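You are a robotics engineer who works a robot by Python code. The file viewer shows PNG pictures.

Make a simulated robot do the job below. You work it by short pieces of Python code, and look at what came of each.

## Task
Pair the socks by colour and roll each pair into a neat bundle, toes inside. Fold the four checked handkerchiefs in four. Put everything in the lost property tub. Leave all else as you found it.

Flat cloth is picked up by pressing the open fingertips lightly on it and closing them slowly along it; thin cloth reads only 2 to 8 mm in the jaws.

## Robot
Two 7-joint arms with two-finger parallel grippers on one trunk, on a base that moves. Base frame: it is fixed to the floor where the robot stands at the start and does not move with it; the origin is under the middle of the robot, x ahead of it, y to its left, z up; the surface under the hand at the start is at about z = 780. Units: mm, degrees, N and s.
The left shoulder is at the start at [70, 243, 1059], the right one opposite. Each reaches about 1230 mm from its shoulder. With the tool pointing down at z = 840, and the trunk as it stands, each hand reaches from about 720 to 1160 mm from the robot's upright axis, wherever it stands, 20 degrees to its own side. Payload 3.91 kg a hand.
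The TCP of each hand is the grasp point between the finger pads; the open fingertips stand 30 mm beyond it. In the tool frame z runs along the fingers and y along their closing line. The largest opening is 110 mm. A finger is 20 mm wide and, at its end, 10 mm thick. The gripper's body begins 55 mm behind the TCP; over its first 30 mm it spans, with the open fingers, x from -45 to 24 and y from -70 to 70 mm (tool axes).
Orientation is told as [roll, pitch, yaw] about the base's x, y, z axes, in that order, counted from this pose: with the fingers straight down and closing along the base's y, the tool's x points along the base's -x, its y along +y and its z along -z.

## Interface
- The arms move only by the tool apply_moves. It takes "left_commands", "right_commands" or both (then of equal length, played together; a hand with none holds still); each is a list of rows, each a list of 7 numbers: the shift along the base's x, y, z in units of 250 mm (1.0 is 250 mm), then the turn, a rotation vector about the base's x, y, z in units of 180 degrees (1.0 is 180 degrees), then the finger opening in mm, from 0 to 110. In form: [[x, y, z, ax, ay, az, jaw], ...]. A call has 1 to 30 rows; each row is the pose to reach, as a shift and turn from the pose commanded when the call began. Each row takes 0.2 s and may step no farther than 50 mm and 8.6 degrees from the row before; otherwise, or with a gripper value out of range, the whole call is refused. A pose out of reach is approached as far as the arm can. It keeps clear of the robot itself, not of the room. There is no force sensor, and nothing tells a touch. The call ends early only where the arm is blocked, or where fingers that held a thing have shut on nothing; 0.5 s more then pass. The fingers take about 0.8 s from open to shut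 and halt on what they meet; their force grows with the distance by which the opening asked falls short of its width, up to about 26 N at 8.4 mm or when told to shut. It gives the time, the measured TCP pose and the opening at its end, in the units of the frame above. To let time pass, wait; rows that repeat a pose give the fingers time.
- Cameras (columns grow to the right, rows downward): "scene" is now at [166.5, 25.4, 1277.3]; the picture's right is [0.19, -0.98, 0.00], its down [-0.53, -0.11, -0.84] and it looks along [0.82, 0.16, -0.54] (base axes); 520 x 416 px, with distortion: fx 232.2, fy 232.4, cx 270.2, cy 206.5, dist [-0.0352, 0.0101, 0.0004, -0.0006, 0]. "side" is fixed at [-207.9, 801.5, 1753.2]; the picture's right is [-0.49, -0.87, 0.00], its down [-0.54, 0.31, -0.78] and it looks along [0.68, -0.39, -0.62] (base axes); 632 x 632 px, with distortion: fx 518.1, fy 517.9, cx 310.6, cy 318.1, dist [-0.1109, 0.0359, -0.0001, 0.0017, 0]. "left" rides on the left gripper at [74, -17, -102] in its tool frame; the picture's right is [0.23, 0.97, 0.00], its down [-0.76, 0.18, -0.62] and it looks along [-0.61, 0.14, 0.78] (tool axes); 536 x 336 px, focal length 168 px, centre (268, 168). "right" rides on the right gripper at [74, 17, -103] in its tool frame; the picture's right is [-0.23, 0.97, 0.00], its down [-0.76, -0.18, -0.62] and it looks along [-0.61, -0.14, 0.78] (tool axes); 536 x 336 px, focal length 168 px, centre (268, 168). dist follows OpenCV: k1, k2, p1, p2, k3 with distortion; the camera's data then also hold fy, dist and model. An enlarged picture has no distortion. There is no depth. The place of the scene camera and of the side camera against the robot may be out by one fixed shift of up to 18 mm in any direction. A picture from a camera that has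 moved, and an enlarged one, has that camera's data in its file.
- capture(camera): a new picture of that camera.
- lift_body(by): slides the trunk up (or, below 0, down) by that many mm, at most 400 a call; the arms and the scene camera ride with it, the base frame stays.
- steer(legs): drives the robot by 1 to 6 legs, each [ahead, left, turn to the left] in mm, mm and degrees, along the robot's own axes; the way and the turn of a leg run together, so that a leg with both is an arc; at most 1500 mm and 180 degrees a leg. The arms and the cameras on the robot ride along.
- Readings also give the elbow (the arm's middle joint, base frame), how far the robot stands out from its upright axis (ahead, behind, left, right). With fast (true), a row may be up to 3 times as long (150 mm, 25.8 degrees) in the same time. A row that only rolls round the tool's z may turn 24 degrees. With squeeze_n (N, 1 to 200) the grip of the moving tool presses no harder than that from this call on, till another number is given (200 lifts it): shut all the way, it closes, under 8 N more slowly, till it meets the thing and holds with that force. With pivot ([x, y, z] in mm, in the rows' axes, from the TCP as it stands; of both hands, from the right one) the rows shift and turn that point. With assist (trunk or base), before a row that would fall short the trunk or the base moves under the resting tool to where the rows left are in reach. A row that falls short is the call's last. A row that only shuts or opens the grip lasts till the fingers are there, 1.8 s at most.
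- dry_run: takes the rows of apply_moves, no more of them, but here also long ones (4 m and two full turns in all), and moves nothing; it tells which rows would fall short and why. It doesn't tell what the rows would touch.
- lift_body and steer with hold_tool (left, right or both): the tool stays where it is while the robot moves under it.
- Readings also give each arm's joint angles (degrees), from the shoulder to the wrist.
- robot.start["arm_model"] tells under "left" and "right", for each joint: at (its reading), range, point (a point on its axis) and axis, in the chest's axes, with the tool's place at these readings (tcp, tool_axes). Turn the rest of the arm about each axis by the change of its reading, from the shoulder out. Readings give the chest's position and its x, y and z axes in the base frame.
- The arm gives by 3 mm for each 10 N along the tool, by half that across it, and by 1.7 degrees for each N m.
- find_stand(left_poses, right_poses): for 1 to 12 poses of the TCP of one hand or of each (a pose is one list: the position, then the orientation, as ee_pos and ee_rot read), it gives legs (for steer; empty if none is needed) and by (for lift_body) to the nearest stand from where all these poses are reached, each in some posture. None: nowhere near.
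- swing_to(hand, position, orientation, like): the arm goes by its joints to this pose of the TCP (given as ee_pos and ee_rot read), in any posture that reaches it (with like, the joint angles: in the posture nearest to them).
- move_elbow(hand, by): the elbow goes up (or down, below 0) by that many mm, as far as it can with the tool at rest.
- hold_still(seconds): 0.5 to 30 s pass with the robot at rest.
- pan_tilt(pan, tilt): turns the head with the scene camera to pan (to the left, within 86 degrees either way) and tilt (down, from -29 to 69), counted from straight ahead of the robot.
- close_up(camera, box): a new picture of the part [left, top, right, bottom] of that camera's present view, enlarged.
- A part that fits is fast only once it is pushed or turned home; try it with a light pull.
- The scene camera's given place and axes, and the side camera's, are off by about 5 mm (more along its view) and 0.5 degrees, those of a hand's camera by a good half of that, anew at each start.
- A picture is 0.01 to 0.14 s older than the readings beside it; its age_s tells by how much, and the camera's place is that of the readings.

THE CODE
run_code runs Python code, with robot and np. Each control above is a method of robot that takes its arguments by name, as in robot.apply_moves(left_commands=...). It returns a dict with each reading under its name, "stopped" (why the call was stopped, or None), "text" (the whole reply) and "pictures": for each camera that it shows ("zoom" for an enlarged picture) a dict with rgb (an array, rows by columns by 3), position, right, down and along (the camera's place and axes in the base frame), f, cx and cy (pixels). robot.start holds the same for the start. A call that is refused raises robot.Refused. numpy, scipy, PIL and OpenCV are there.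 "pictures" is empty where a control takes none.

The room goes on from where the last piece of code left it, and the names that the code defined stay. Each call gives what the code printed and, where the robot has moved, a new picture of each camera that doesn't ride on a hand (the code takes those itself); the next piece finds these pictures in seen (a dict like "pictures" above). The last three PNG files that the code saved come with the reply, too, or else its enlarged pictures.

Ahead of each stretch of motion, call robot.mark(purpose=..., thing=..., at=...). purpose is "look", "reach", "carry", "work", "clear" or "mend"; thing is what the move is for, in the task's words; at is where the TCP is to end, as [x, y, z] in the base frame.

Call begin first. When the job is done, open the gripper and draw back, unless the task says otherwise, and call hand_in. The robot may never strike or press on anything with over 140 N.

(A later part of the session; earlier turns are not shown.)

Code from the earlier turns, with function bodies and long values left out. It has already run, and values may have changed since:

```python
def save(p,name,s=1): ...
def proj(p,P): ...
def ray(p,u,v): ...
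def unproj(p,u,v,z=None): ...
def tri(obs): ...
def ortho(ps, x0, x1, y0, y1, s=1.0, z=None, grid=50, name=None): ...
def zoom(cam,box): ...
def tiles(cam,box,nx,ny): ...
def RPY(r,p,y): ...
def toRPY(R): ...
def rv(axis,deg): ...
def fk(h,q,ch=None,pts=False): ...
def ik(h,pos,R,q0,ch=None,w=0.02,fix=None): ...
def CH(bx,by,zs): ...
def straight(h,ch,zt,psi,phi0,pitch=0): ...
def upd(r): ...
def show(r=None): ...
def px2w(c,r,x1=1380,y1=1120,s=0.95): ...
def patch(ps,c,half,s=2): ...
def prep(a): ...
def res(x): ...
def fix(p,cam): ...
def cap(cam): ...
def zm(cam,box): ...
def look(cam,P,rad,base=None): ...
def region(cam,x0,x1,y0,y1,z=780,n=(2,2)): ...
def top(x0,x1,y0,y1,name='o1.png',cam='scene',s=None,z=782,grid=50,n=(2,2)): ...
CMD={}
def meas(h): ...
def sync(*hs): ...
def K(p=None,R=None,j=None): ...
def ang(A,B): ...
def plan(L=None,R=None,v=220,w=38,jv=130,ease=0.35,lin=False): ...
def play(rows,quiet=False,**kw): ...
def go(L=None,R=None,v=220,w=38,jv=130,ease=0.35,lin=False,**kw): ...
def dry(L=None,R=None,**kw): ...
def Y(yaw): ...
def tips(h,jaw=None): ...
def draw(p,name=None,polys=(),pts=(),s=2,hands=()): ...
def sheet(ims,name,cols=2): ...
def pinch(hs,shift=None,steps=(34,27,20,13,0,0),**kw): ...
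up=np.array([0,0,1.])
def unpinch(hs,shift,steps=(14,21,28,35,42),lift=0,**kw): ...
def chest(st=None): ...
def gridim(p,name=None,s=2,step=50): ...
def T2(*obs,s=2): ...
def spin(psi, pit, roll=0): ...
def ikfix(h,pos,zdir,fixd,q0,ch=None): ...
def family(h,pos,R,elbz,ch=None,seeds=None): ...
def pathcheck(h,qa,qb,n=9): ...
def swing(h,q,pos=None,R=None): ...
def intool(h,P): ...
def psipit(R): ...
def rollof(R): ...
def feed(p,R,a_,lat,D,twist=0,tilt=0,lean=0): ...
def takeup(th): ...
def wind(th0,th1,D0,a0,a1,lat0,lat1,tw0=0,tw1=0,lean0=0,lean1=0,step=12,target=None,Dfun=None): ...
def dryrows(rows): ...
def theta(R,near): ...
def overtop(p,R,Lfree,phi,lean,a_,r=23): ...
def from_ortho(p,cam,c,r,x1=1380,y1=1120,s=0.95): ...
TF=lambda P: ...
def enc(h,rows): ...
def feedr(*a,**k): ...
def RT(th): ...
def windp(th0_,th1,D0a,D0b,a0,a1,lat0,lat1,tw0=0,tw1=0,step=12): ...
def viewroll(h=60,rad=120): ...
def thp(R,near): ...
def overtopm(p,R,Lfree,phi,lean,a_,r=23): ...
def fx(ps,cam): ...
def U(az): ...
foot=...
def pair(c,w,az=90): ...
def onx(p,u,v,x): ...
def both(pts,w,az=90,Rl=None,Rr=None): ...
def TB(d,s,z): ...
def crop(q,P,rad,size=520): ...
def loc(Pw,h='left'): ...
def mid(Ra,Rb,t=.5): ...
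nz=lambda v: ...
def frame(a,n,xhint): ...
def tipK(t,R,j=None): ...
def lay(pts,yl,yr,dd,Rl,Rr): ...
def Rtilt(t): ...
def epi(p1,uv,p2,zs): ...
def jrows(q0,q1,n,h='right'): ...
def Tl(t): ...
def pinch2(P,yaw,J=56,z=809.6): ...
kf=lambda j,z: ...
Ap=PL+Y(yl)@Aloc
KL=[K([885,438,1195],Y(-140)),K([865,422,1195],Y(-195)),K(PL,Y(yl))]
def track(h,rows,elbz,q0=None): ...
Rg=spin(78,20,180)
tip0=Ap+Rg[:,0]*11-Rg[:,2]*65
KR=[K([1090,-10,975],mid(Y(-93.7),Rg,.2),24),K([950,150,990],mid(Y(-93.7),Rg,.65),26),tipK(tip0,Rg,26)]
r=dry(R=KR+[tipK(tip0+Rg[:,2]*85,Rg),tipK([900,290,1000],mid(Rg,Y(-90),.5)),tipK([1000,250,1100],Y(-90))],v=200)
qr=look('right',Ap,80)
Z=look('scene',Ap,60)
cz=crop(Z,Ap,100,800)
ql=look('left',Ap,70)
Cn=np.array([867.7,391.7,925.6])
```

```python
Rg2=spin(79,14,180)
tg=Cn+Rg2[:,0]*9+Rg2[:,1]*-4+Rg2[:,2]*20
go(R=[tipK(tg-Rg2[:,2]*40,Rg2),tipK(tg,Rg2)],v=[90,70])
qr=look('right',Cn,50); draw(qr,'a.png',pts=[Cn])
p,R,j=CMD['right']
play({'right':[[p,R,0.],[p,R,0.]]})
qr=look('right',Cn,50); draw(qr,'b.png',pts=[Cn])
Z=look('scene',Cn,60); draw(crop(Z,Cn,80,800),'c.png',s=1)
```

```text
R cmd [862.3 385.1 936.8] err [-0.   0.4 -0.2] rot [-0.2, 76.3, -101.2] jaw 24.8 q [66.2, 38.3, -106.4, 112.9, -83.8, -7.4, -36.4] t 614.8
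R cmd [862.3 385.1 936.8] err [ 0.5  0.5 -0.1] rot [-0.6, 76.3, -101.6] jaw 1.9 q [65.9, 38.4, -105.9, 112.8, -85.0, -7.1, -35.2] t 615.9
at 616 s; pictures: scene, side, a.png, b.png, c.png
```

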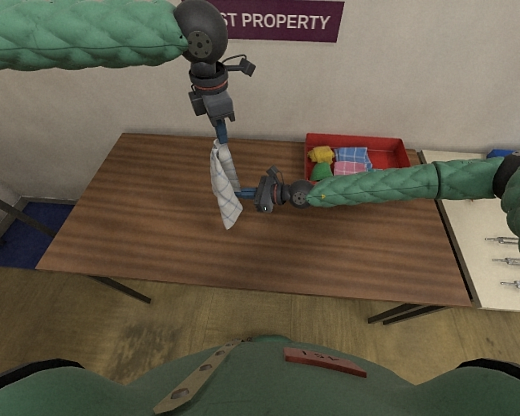

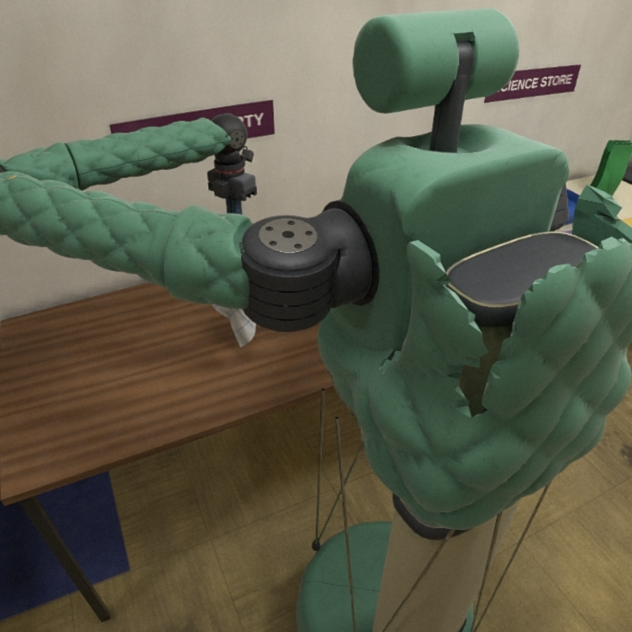

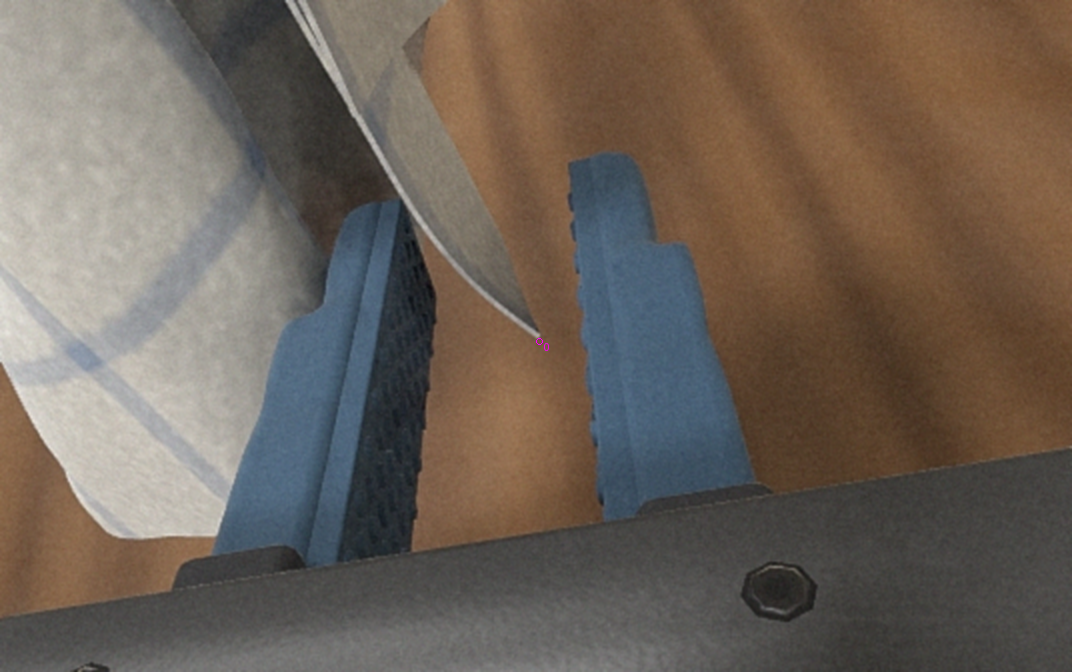

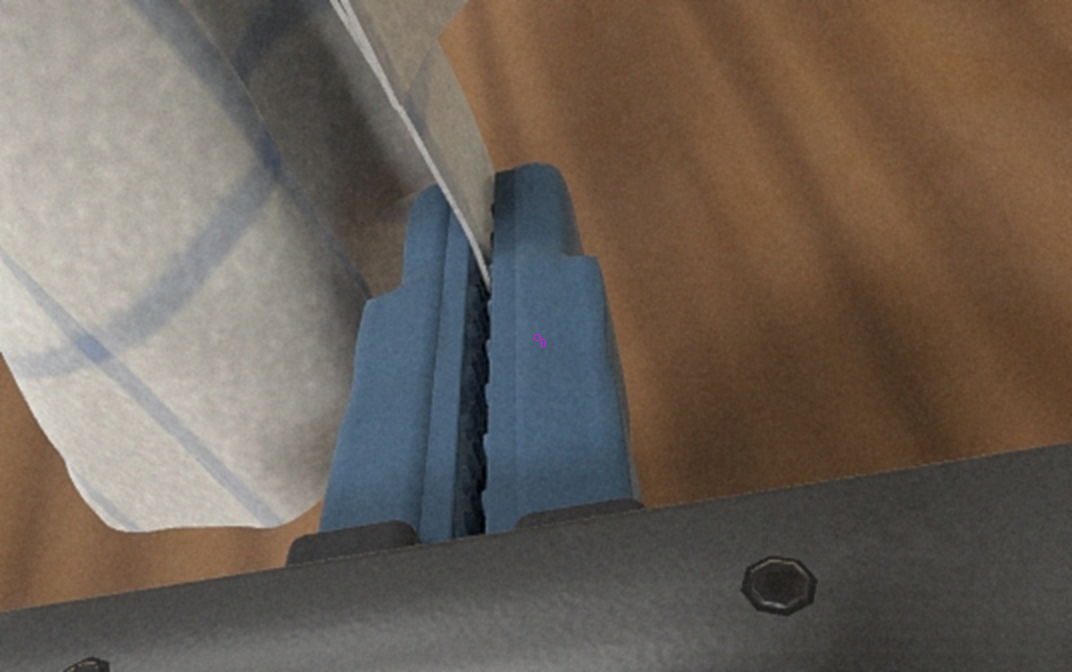

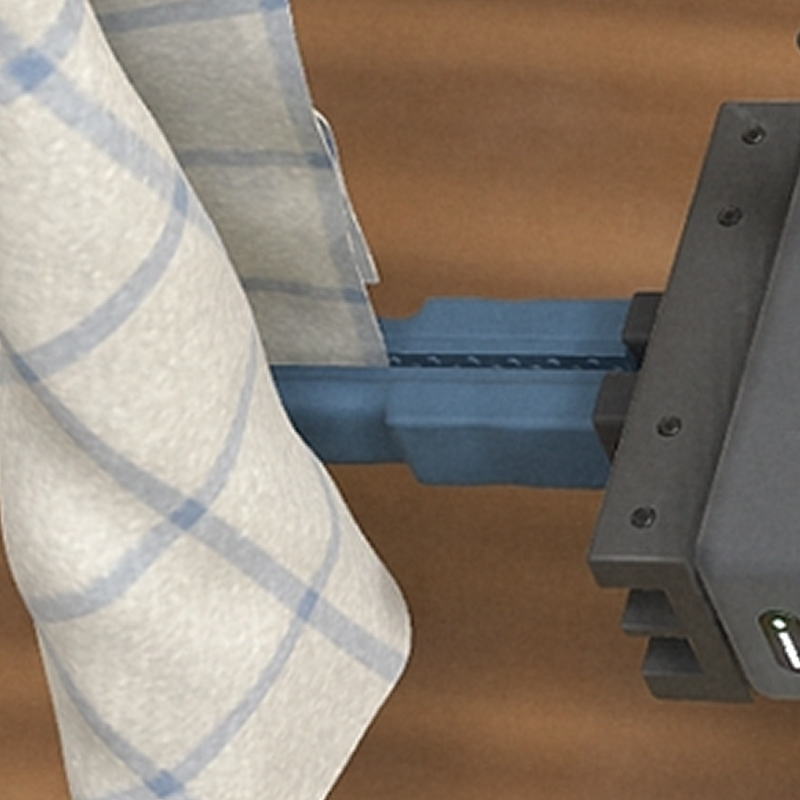

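```python
robot.mark(purpose='work',thing='white checked handkerchief (spread by two corners)',at=[1060,258,1120])
KL=[];KR=[]
for th,lt,yl_,d in [(20,(870,425,1165),-232,222),(45,(930,450,1155),-212,219),(70,(1005,472,1125),-192,218),(90,(1060,480,1095),-180,218)]:
    lt=np.array(lt,float); a=np.radians(th); f=th/90
    KL.append(tipK(lt,Y(yl_)))
    KR.append(tipK(lt+[12*(1-f),-d*np.sin(a),-d*np.cos(a)-6*f],spin(79+11*f,14+76*f,180)))
r=dry(L=KL,R=KR,v=170)
go(L=KL,R=KR,v=170,w=32,ease=0.6)
Z=look('scene',[1060,370,960],200); draw(Z,'b.png')
sheet([cap('left'),cap('right')],'a.png')
```

```text
12 rows: every row is in reach
L cmd [1060.  480. 1125.] err [-0.4 -0.2  0.1] rot [0.1, -0.2, 179.7] jaw 1.9 q [93.7, 42.0, -99.0, 99.8, 91.2, -82.8, -123.3] t 620.0
R cmd [1060.  262. 1119.] err [ 0.3  0.3 -0.8] rot [0.5, 0.1, -90.1] jaw 1.9 q [113.0, 22.0, -126.8, 96.4, -70.4, 61.1, -26.7] t 620.0
at 622 s; pictures: scene, side, b.png, a.png
```

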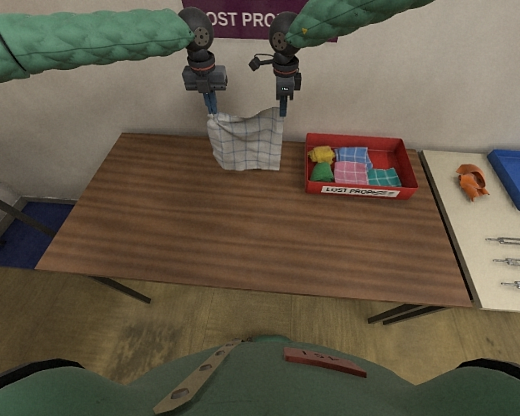

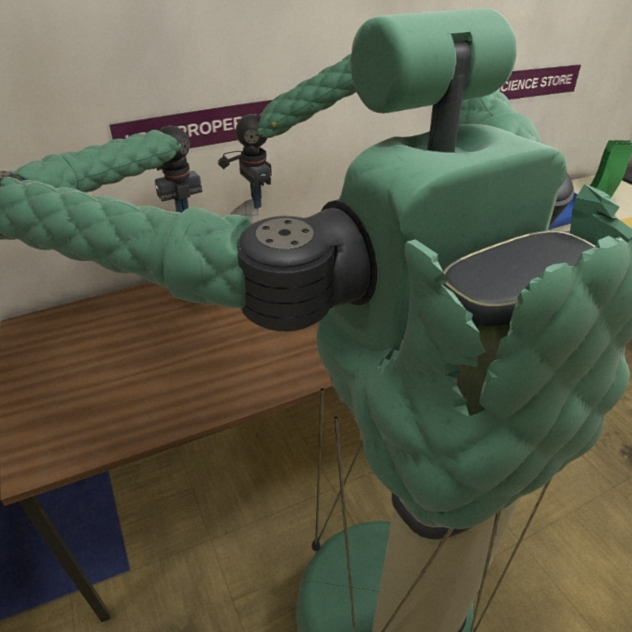

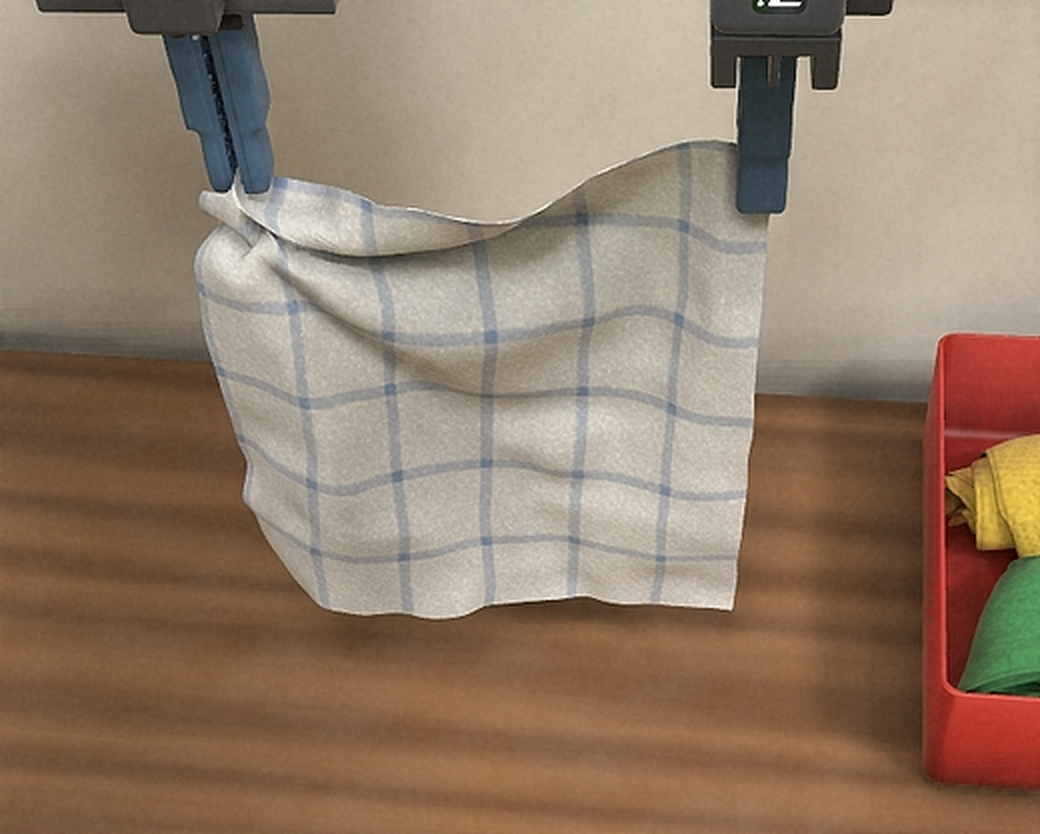

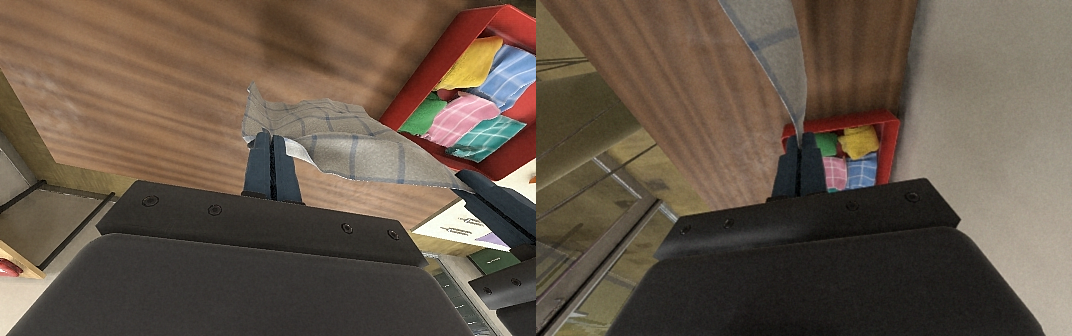

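```python
robot.mark(purpose='work',thing='white checked handkerchief (lay it flat)',at=[755,260,880])
Rr=spin(90,97,180)
KL,KR=lay([(1052,1062,0),(1005,1025,15),(930,976,35),(845,913,55),(755,848,72)],483,260,-5,Y(-180),Rr)
r=dry(L=KL,R=KR,v=160)
go(L=KL,R=KR,v=160)
ps=top(700,1100,150,550,name='o1.png')
ql=cap('left'); qr=cap('right'); draw(ql,'a.png'); draw(qr,'b.png')
```

```text
15 rows: every row is in reach
L cmd [750.2 483.  879.5] err [-1.2 -1.3  0.6] rot [0.2, -0.2, -179.9] jaw 1.9 q [74.8, 51.7, -112.2, 129.6, 59.2, -70.9, -95.4] t 625.0
R cmd [755.  263.7 877.8] err [ 0.4 -0.5 -0.3] rot [0.2, -6.9, -89.9] jaw 1.9 q [90.9, 22.0, -129.0, 123.1, -111.3, 64.6, 17.2] t 625.0
at 625 s; pictures: scene, side, o1.png, a.png, b.png
```

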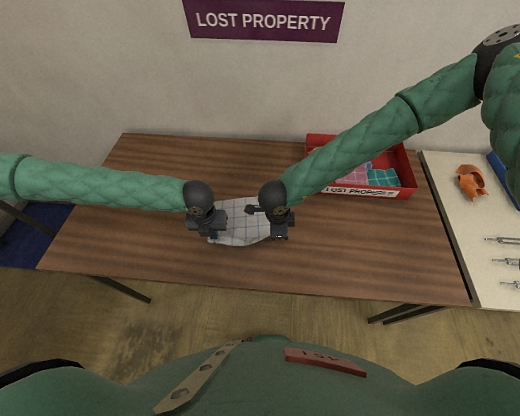

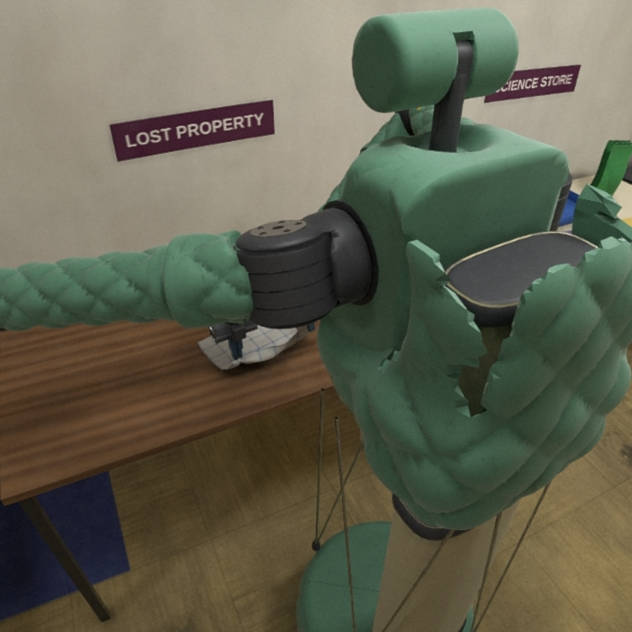

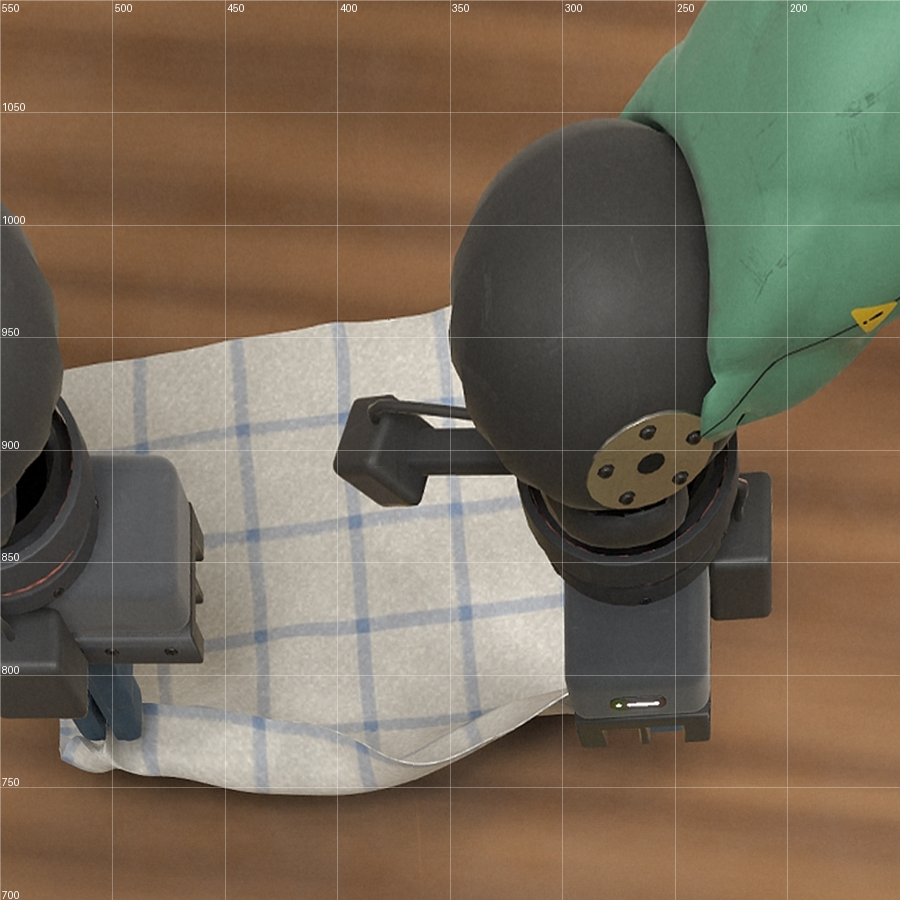

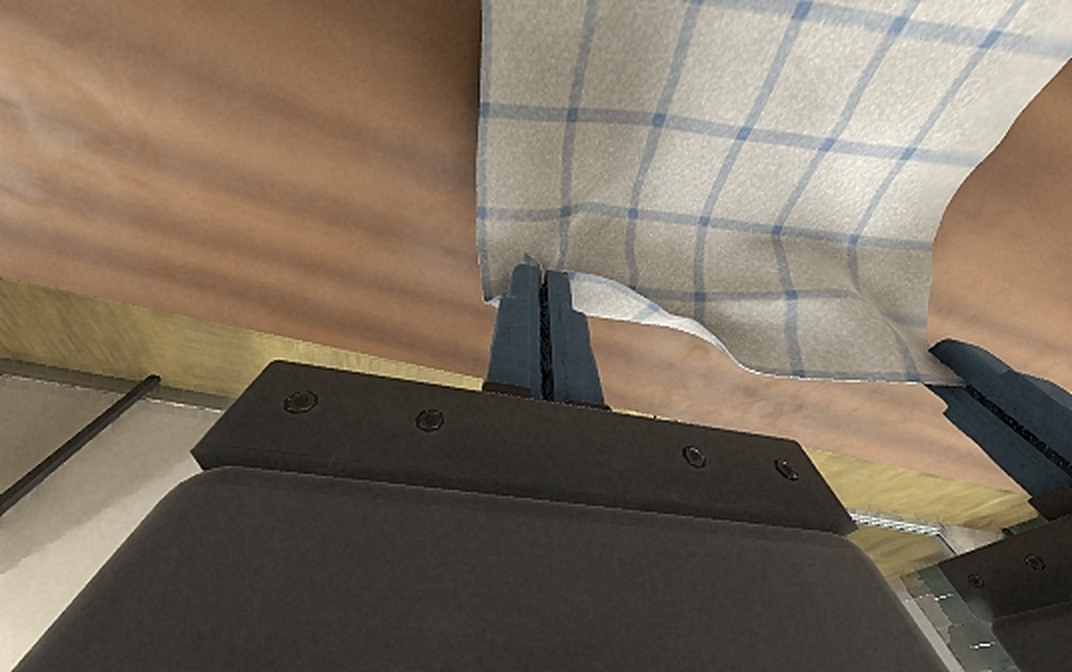

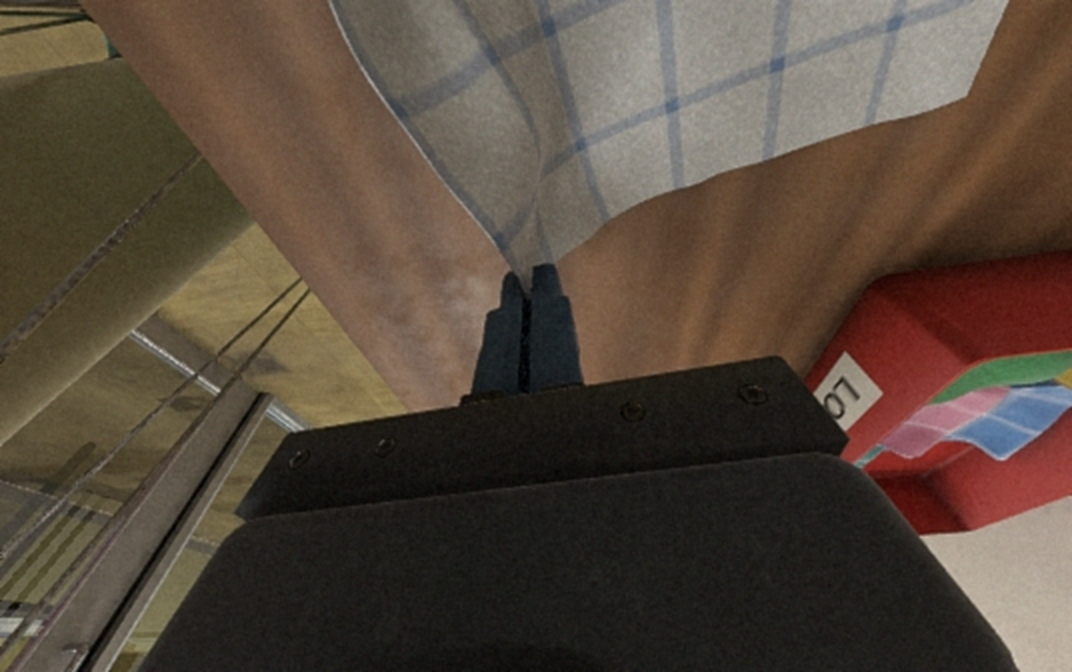

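```python
print('far right',unproj(qr,968/2,96/2,783), unproj(qr,765/2,160/2,783), unproj(qr,677/2,189/2,784))
Zs=look('side',[850,500,790],110); ortho([Zs],700,1000,380,600,s=3,grid=20,name='o1.png',z=783)
Z=look('scene',[750,490,840],40); q2=look('left',[745,490,835],35)
sheet([draw(crop(Z,[745,485,835],60,672),s=1),draw(crop(Zs,[750,490,830],60,672),s=1)],'a.png'); draw(q2,'b.png')
```

```text
far right [972.9 268.4 783. ] [883.9 261.  783. ] [838.5 256.9 784. ]
at 625 s; pictures: o1.png, a.png, b.png
```

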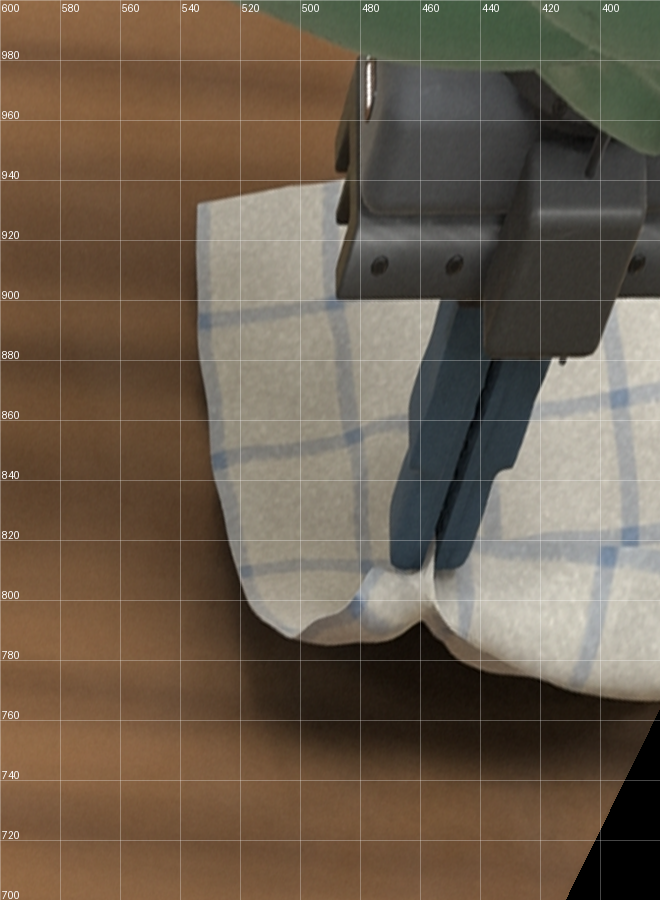

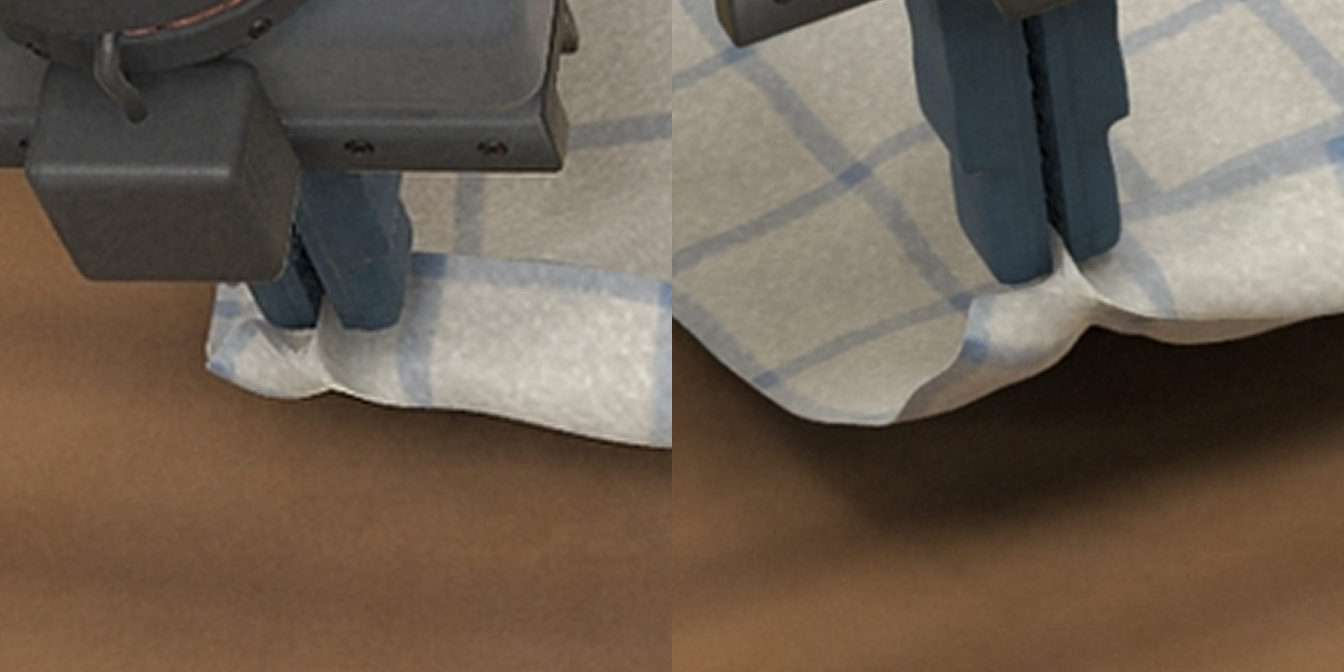

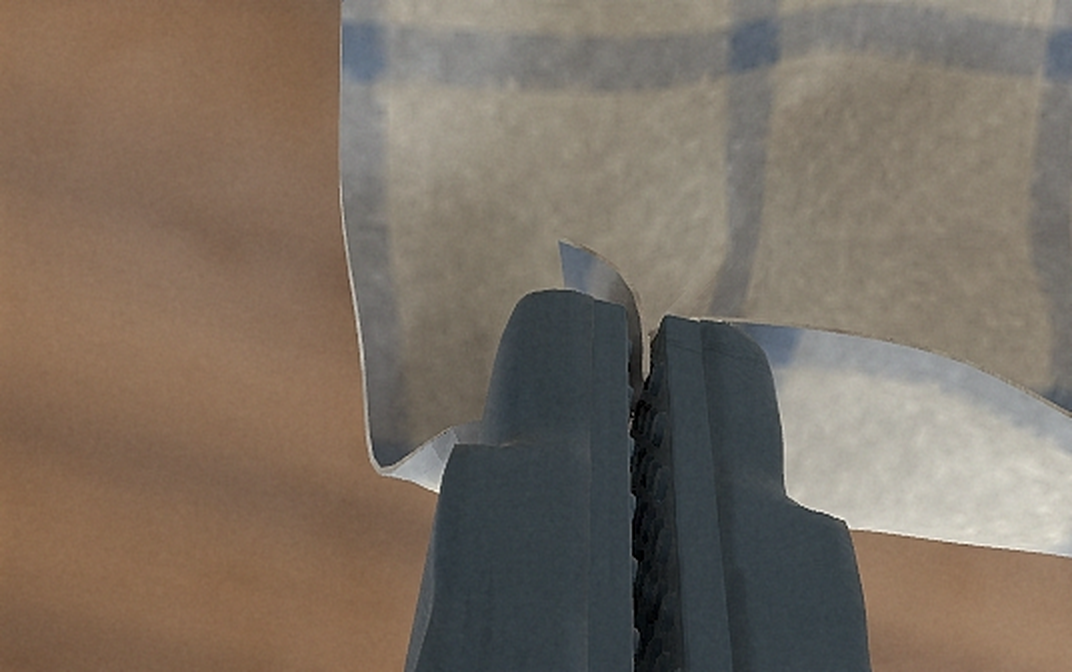

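```python
robot.mark(purpose='work',thing='white checked handkerchief (first fold)',at=[965,277,818])
Rr=CMD['right'][1]; Rf=rv(U(96.5),30)@Y(-83)
Lp=[(772,482,885),(820,485,895),(880,491,862),(917,495,817),(929,496.5,794)]
Rp=[(795,259.5,880),(848,263,888),(904,269,858),(939,273.5,816),(950,275,795)]
KL=[tipK(p,Y(-180+8*min(1,(i+1)/3))) for i,p in enumerate(Lp)]
KR=[tipK(p,mid(Rr,Rf,min(1,(i+1)/4))) for i,p in enumerate(Rp)]
r=dry(L=KL,R=KR,v=130)
go(L=KL,R=KR,v=130)
ps=top(740,1040,200,560,name='o1.png',grid=20)
ql=look('left',[925,500,785],70); qr=look('right',[950,280,785],70)
draw(ql,'a.png'); draw(qr,'b.png')
```

```text
12 rows: every row is in reach
L cmd [929.  496.5 824. ] err [-0.7 -0.1  0.2] rot [0.2, 0.1, -172.2] jaw 1.9 q [74.5, 44.6, -108.6, 105.8, 69.0, -65.1, -105.0] t 627.9
R cmd [964.9 276.7 821. ] err [-0.1 -0.3 -0.5] rot [-29.6, 0.3, -83.3] jaw 1.9 q [81.1, 18.3, -118.7, 80.3, -68.2, 74.8, -41.5] t 627.9
at 628 s; pictures: scene, side, o1.png, a.png, b.png
```

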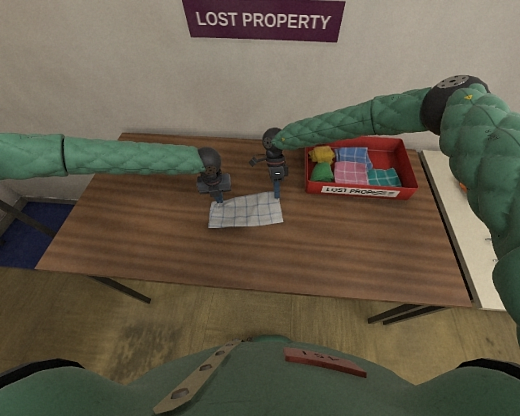

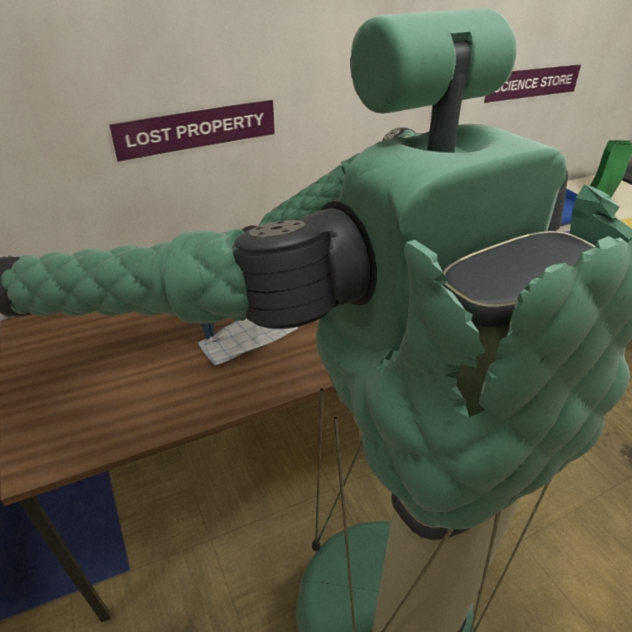

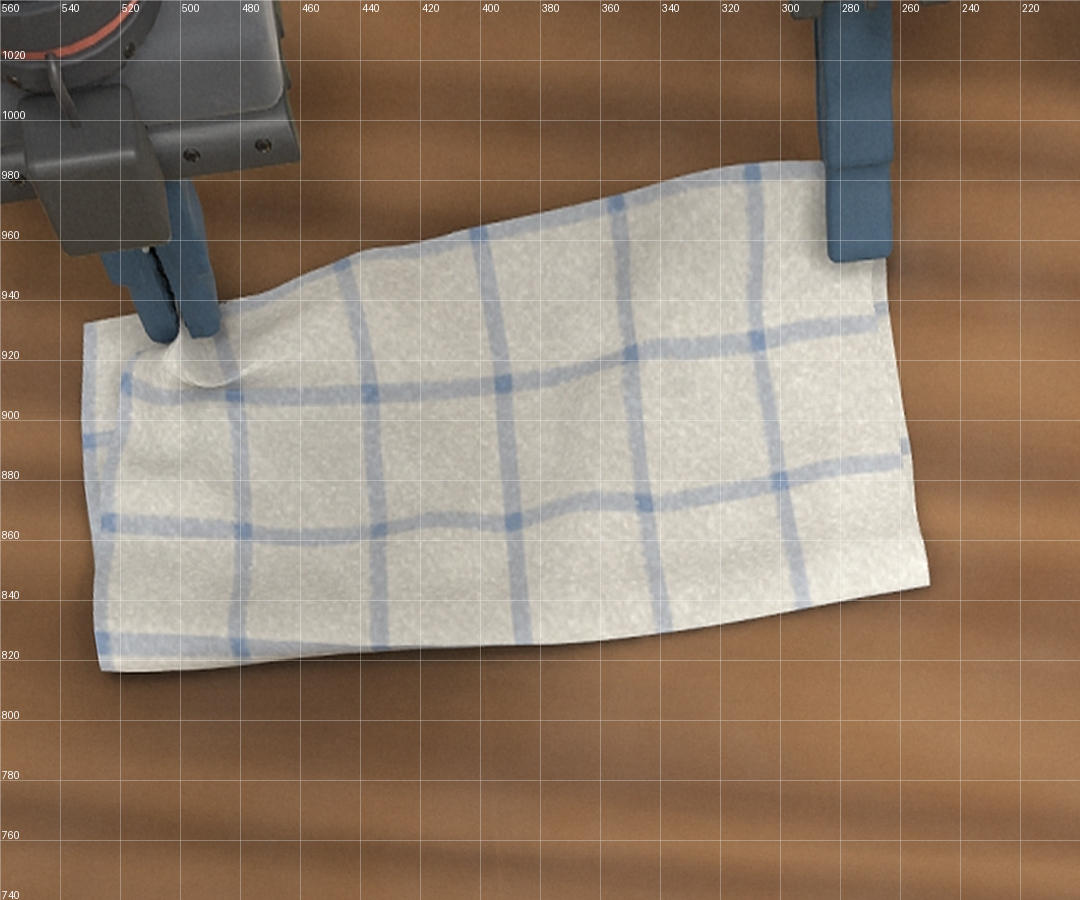

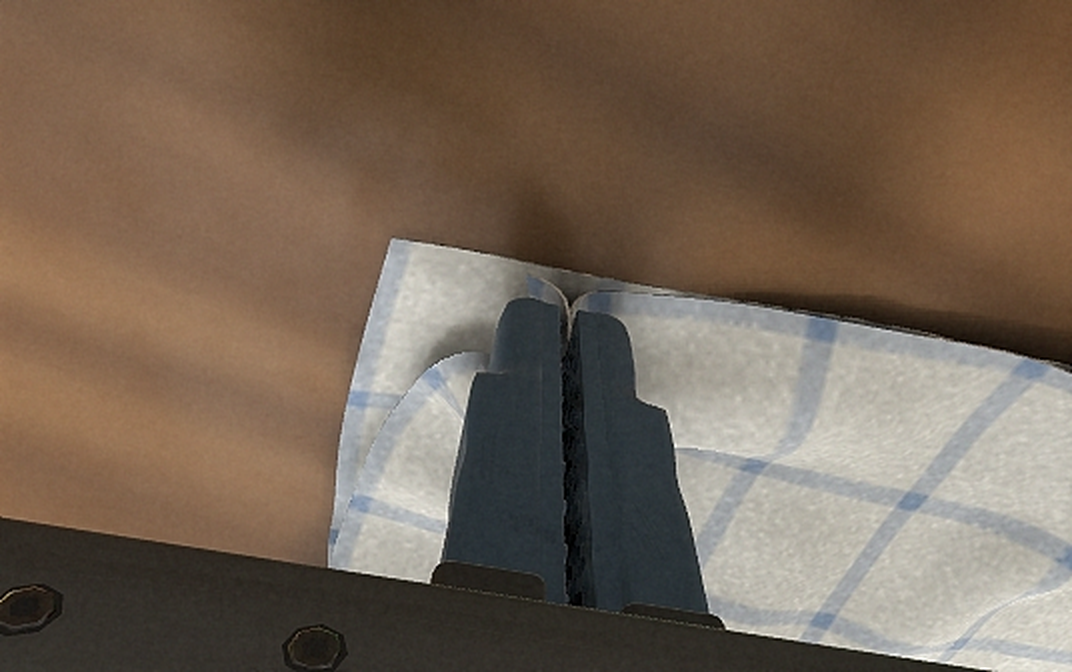

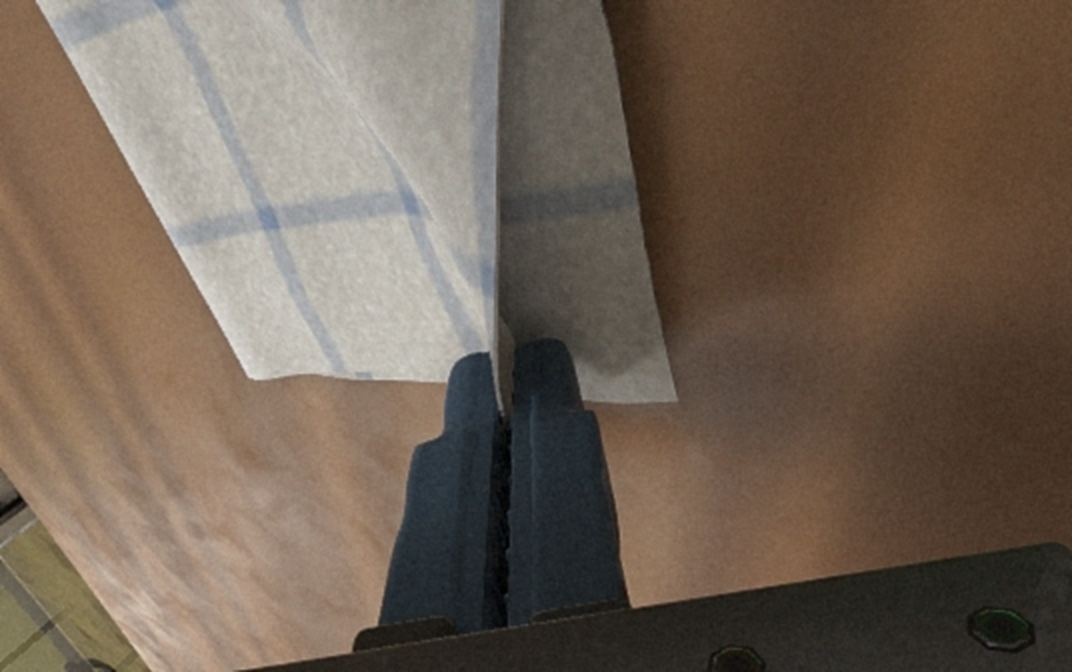

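```python
go(L=[K([928,495.5,817]),K([927,493.5,811])],R=[K(CMD['right'][0]+[0.5,0,-0.5]),K(CMD['right'][0]+[1,0,-1])],v=40)
pl,Rl,_=CMD['left']; pr,Rr,_=CMD['right']
rows={'left':[],'right':[]}
for x,(dx,dz,j) in zip(np.linspace(12,40,7),[(1,0,8),(2,0.5,13),(7,1,15),(14,1,15),(21,1,15),(28,1,15),(34,3,15)]):
    rows['left'].append([pl+U(98)*(x-4)/2,Rl,float(x)]); rows['right'].append([pr+U(7)*dx+up*dz,Rr,float(j)])
play(rows)
robot.mark(purpose='clear',thing='white checked handkerchief',at=[985,290,865])
go(L=[K(CMD['left'][0]+[0,1,10]),K(CMD['left'][0]+[2,10,48])],R=[K(CMD['right'][0]+[4,0,10]),K(CMD['right'][0]+[0,8,40],mid(Rr,Y(-83),.3))],v=[60,120])
ps=top(740,1040,200,560,name='o1.png',grid=20)
ql=look('left',[915,500,785],70); qr=look('right',[950,280,785],70)
draw(ql,'a.png'); draw(qr,'b.png')
```

```text
L cmd [927.  493.5 811. ] err [-1.1 -0.4  1.1] rot [0.2, 0.1, -172.1] jaw 1.9 q [73.5, 44.1, -108.8, 105.1, 68.2, -64.5, -104.6] t 628.9
R cmd [965.9 276.7 820. ] err [ 0.2 -0.6 -0.1] rot [-29.6, 0.3, -83.3] jaw 1.9 q [81.0, 18.3, -118.7, 80.1, -68.2, 74.9, -41.6] t 628.9
L cmd [924.5 511.3 811. ] err [-1.2 -1.   0.8] rot [0.2, -0.1, -172.1] jaw 40.0 q [73.5, 45.7, -108.8, 105.5, 68.4, -64.2, -105.9] t 630.8
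R cmd [999.7 280.8 823. ] err [-0.4 -0.8 -0.3] rot [-29.7, 0.2, -83.4] jaw 15.9 q [80.5, 16.5, -117.6, 74.5, -67.2, 77.4, -44.8] t 630.8
L cmd [926.5 521.3 859. ] err [-0.2 -0.9  0.6] rot [0.2, -0.1, -172.1] jaw 40.3 q [76.9, 48.0, -108.2, 108.6, 71.1, -66.6, -106.7] t 632.3
R cmd [999.7 288.8 863. ] err [ 0.  -0.3 -0.2] rot [-20.6, 0.2, -83.2] jaw 15.9 q [84.9, 18.7, -117.9, 82.7, -73.1, 71.3, -38.3] t 632.3
at 632 s; pictures: scene, side, o1.png, a.png, b.png
```

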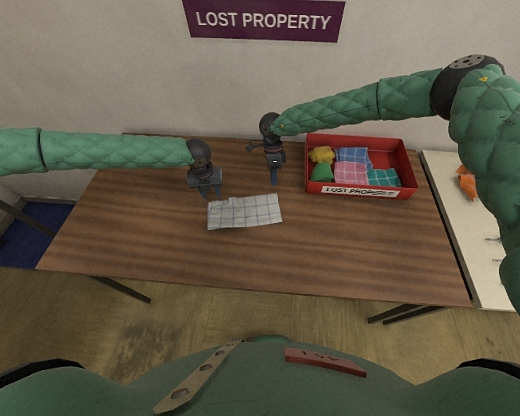

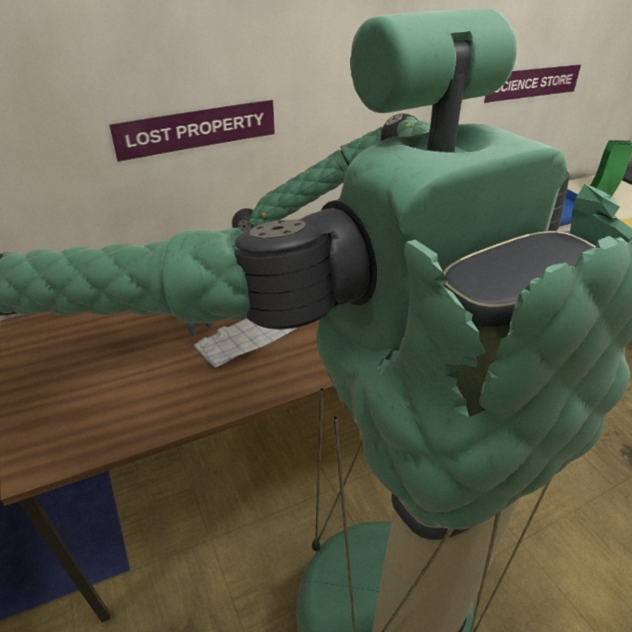

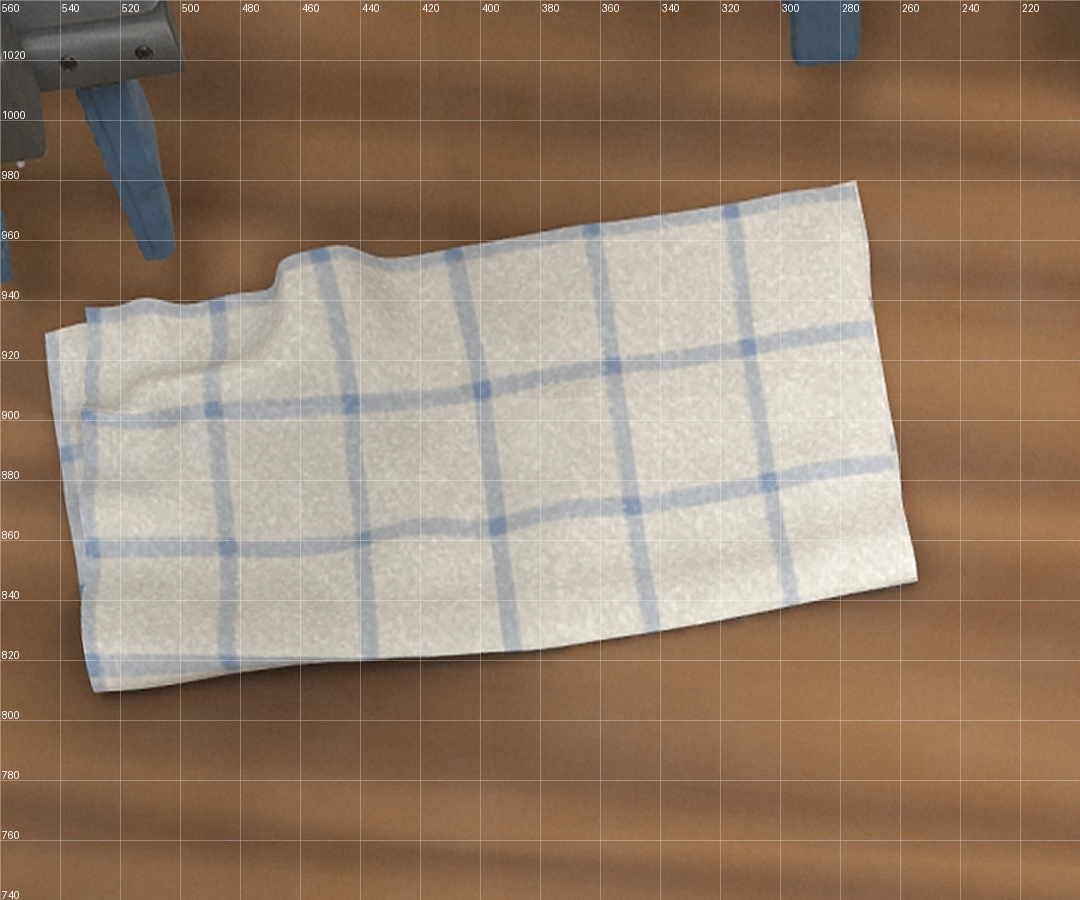

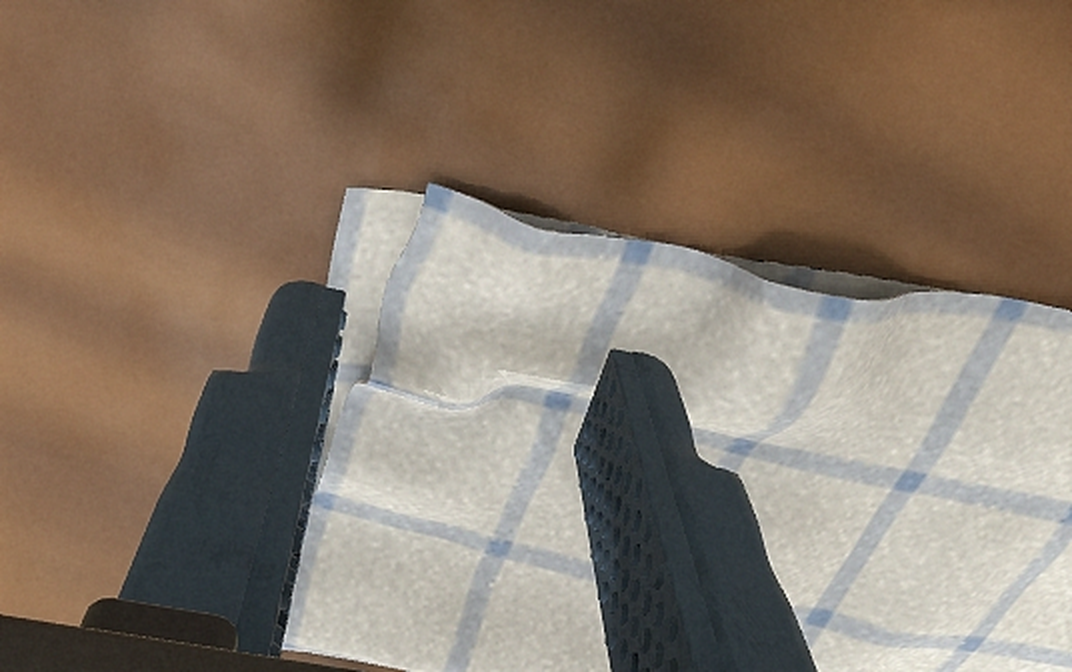

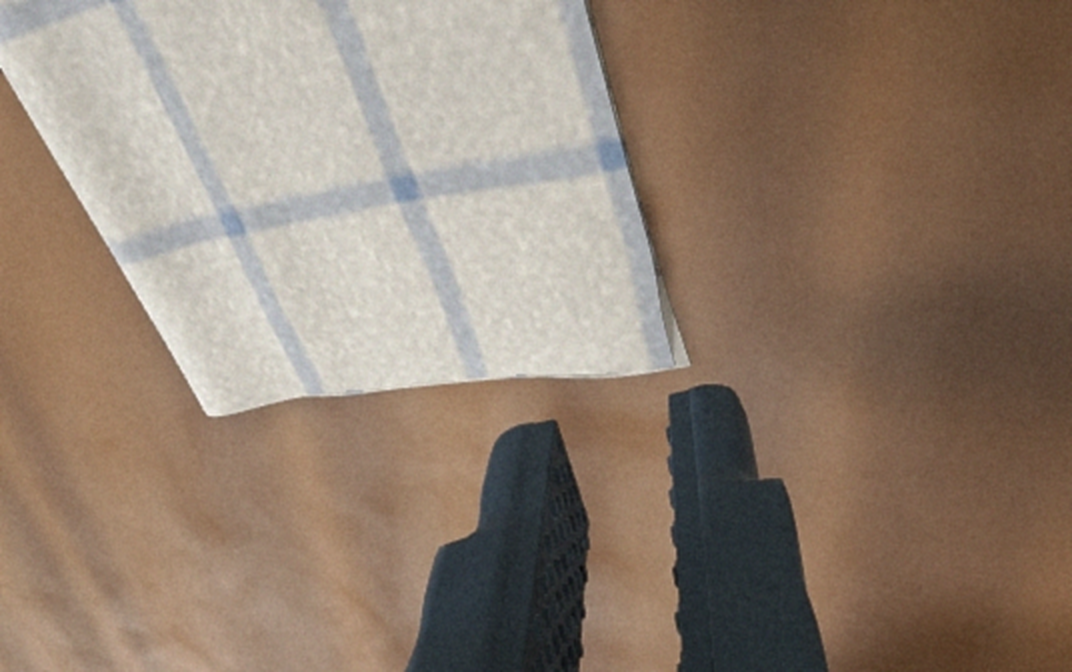

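```python
robot.mark(purpose='reach',thing='white checked handkerchief (middle of the strip)',at=[890,400.5,809.6])
KL=[K([900,610,925],None,50),K([840,700,1000],None,60)]
KR=[K([945,335,862],mid(CMD['right'][1],Y(8.5),.5),40),K([890,400.5,838],Y(8.5),56)]
dry(L=KL,R=KR,v=200)
go(L=KL,R=KR,v=200)
q=look('right',[890,400,783],110); draw(q,'a.png',polys=foot('right',783),pts=[[890,400.5,784]])
```

```text
15 rows: every row is in reach
L cmd [ 840.  700. 1000.] err [-0.4 -0.6  0. ] rot [0.2, -0.2, -172.1] jaw 59.9 q [86.0, 73.7, -106.1, 123.6, 77.5, -74.0, -120.8] t 635.9
R cmd [890.  400.5 838. ] err [ 0.4 -0.3 -0.7] rot [0.3, 0.3, 8.2] jaw 56.6 q [85.3, 12.2, -121.8, 98.9, -101.2, 58.1, -96.3] t 635.9
at 636 s; pictures: scene, side, a.png
```

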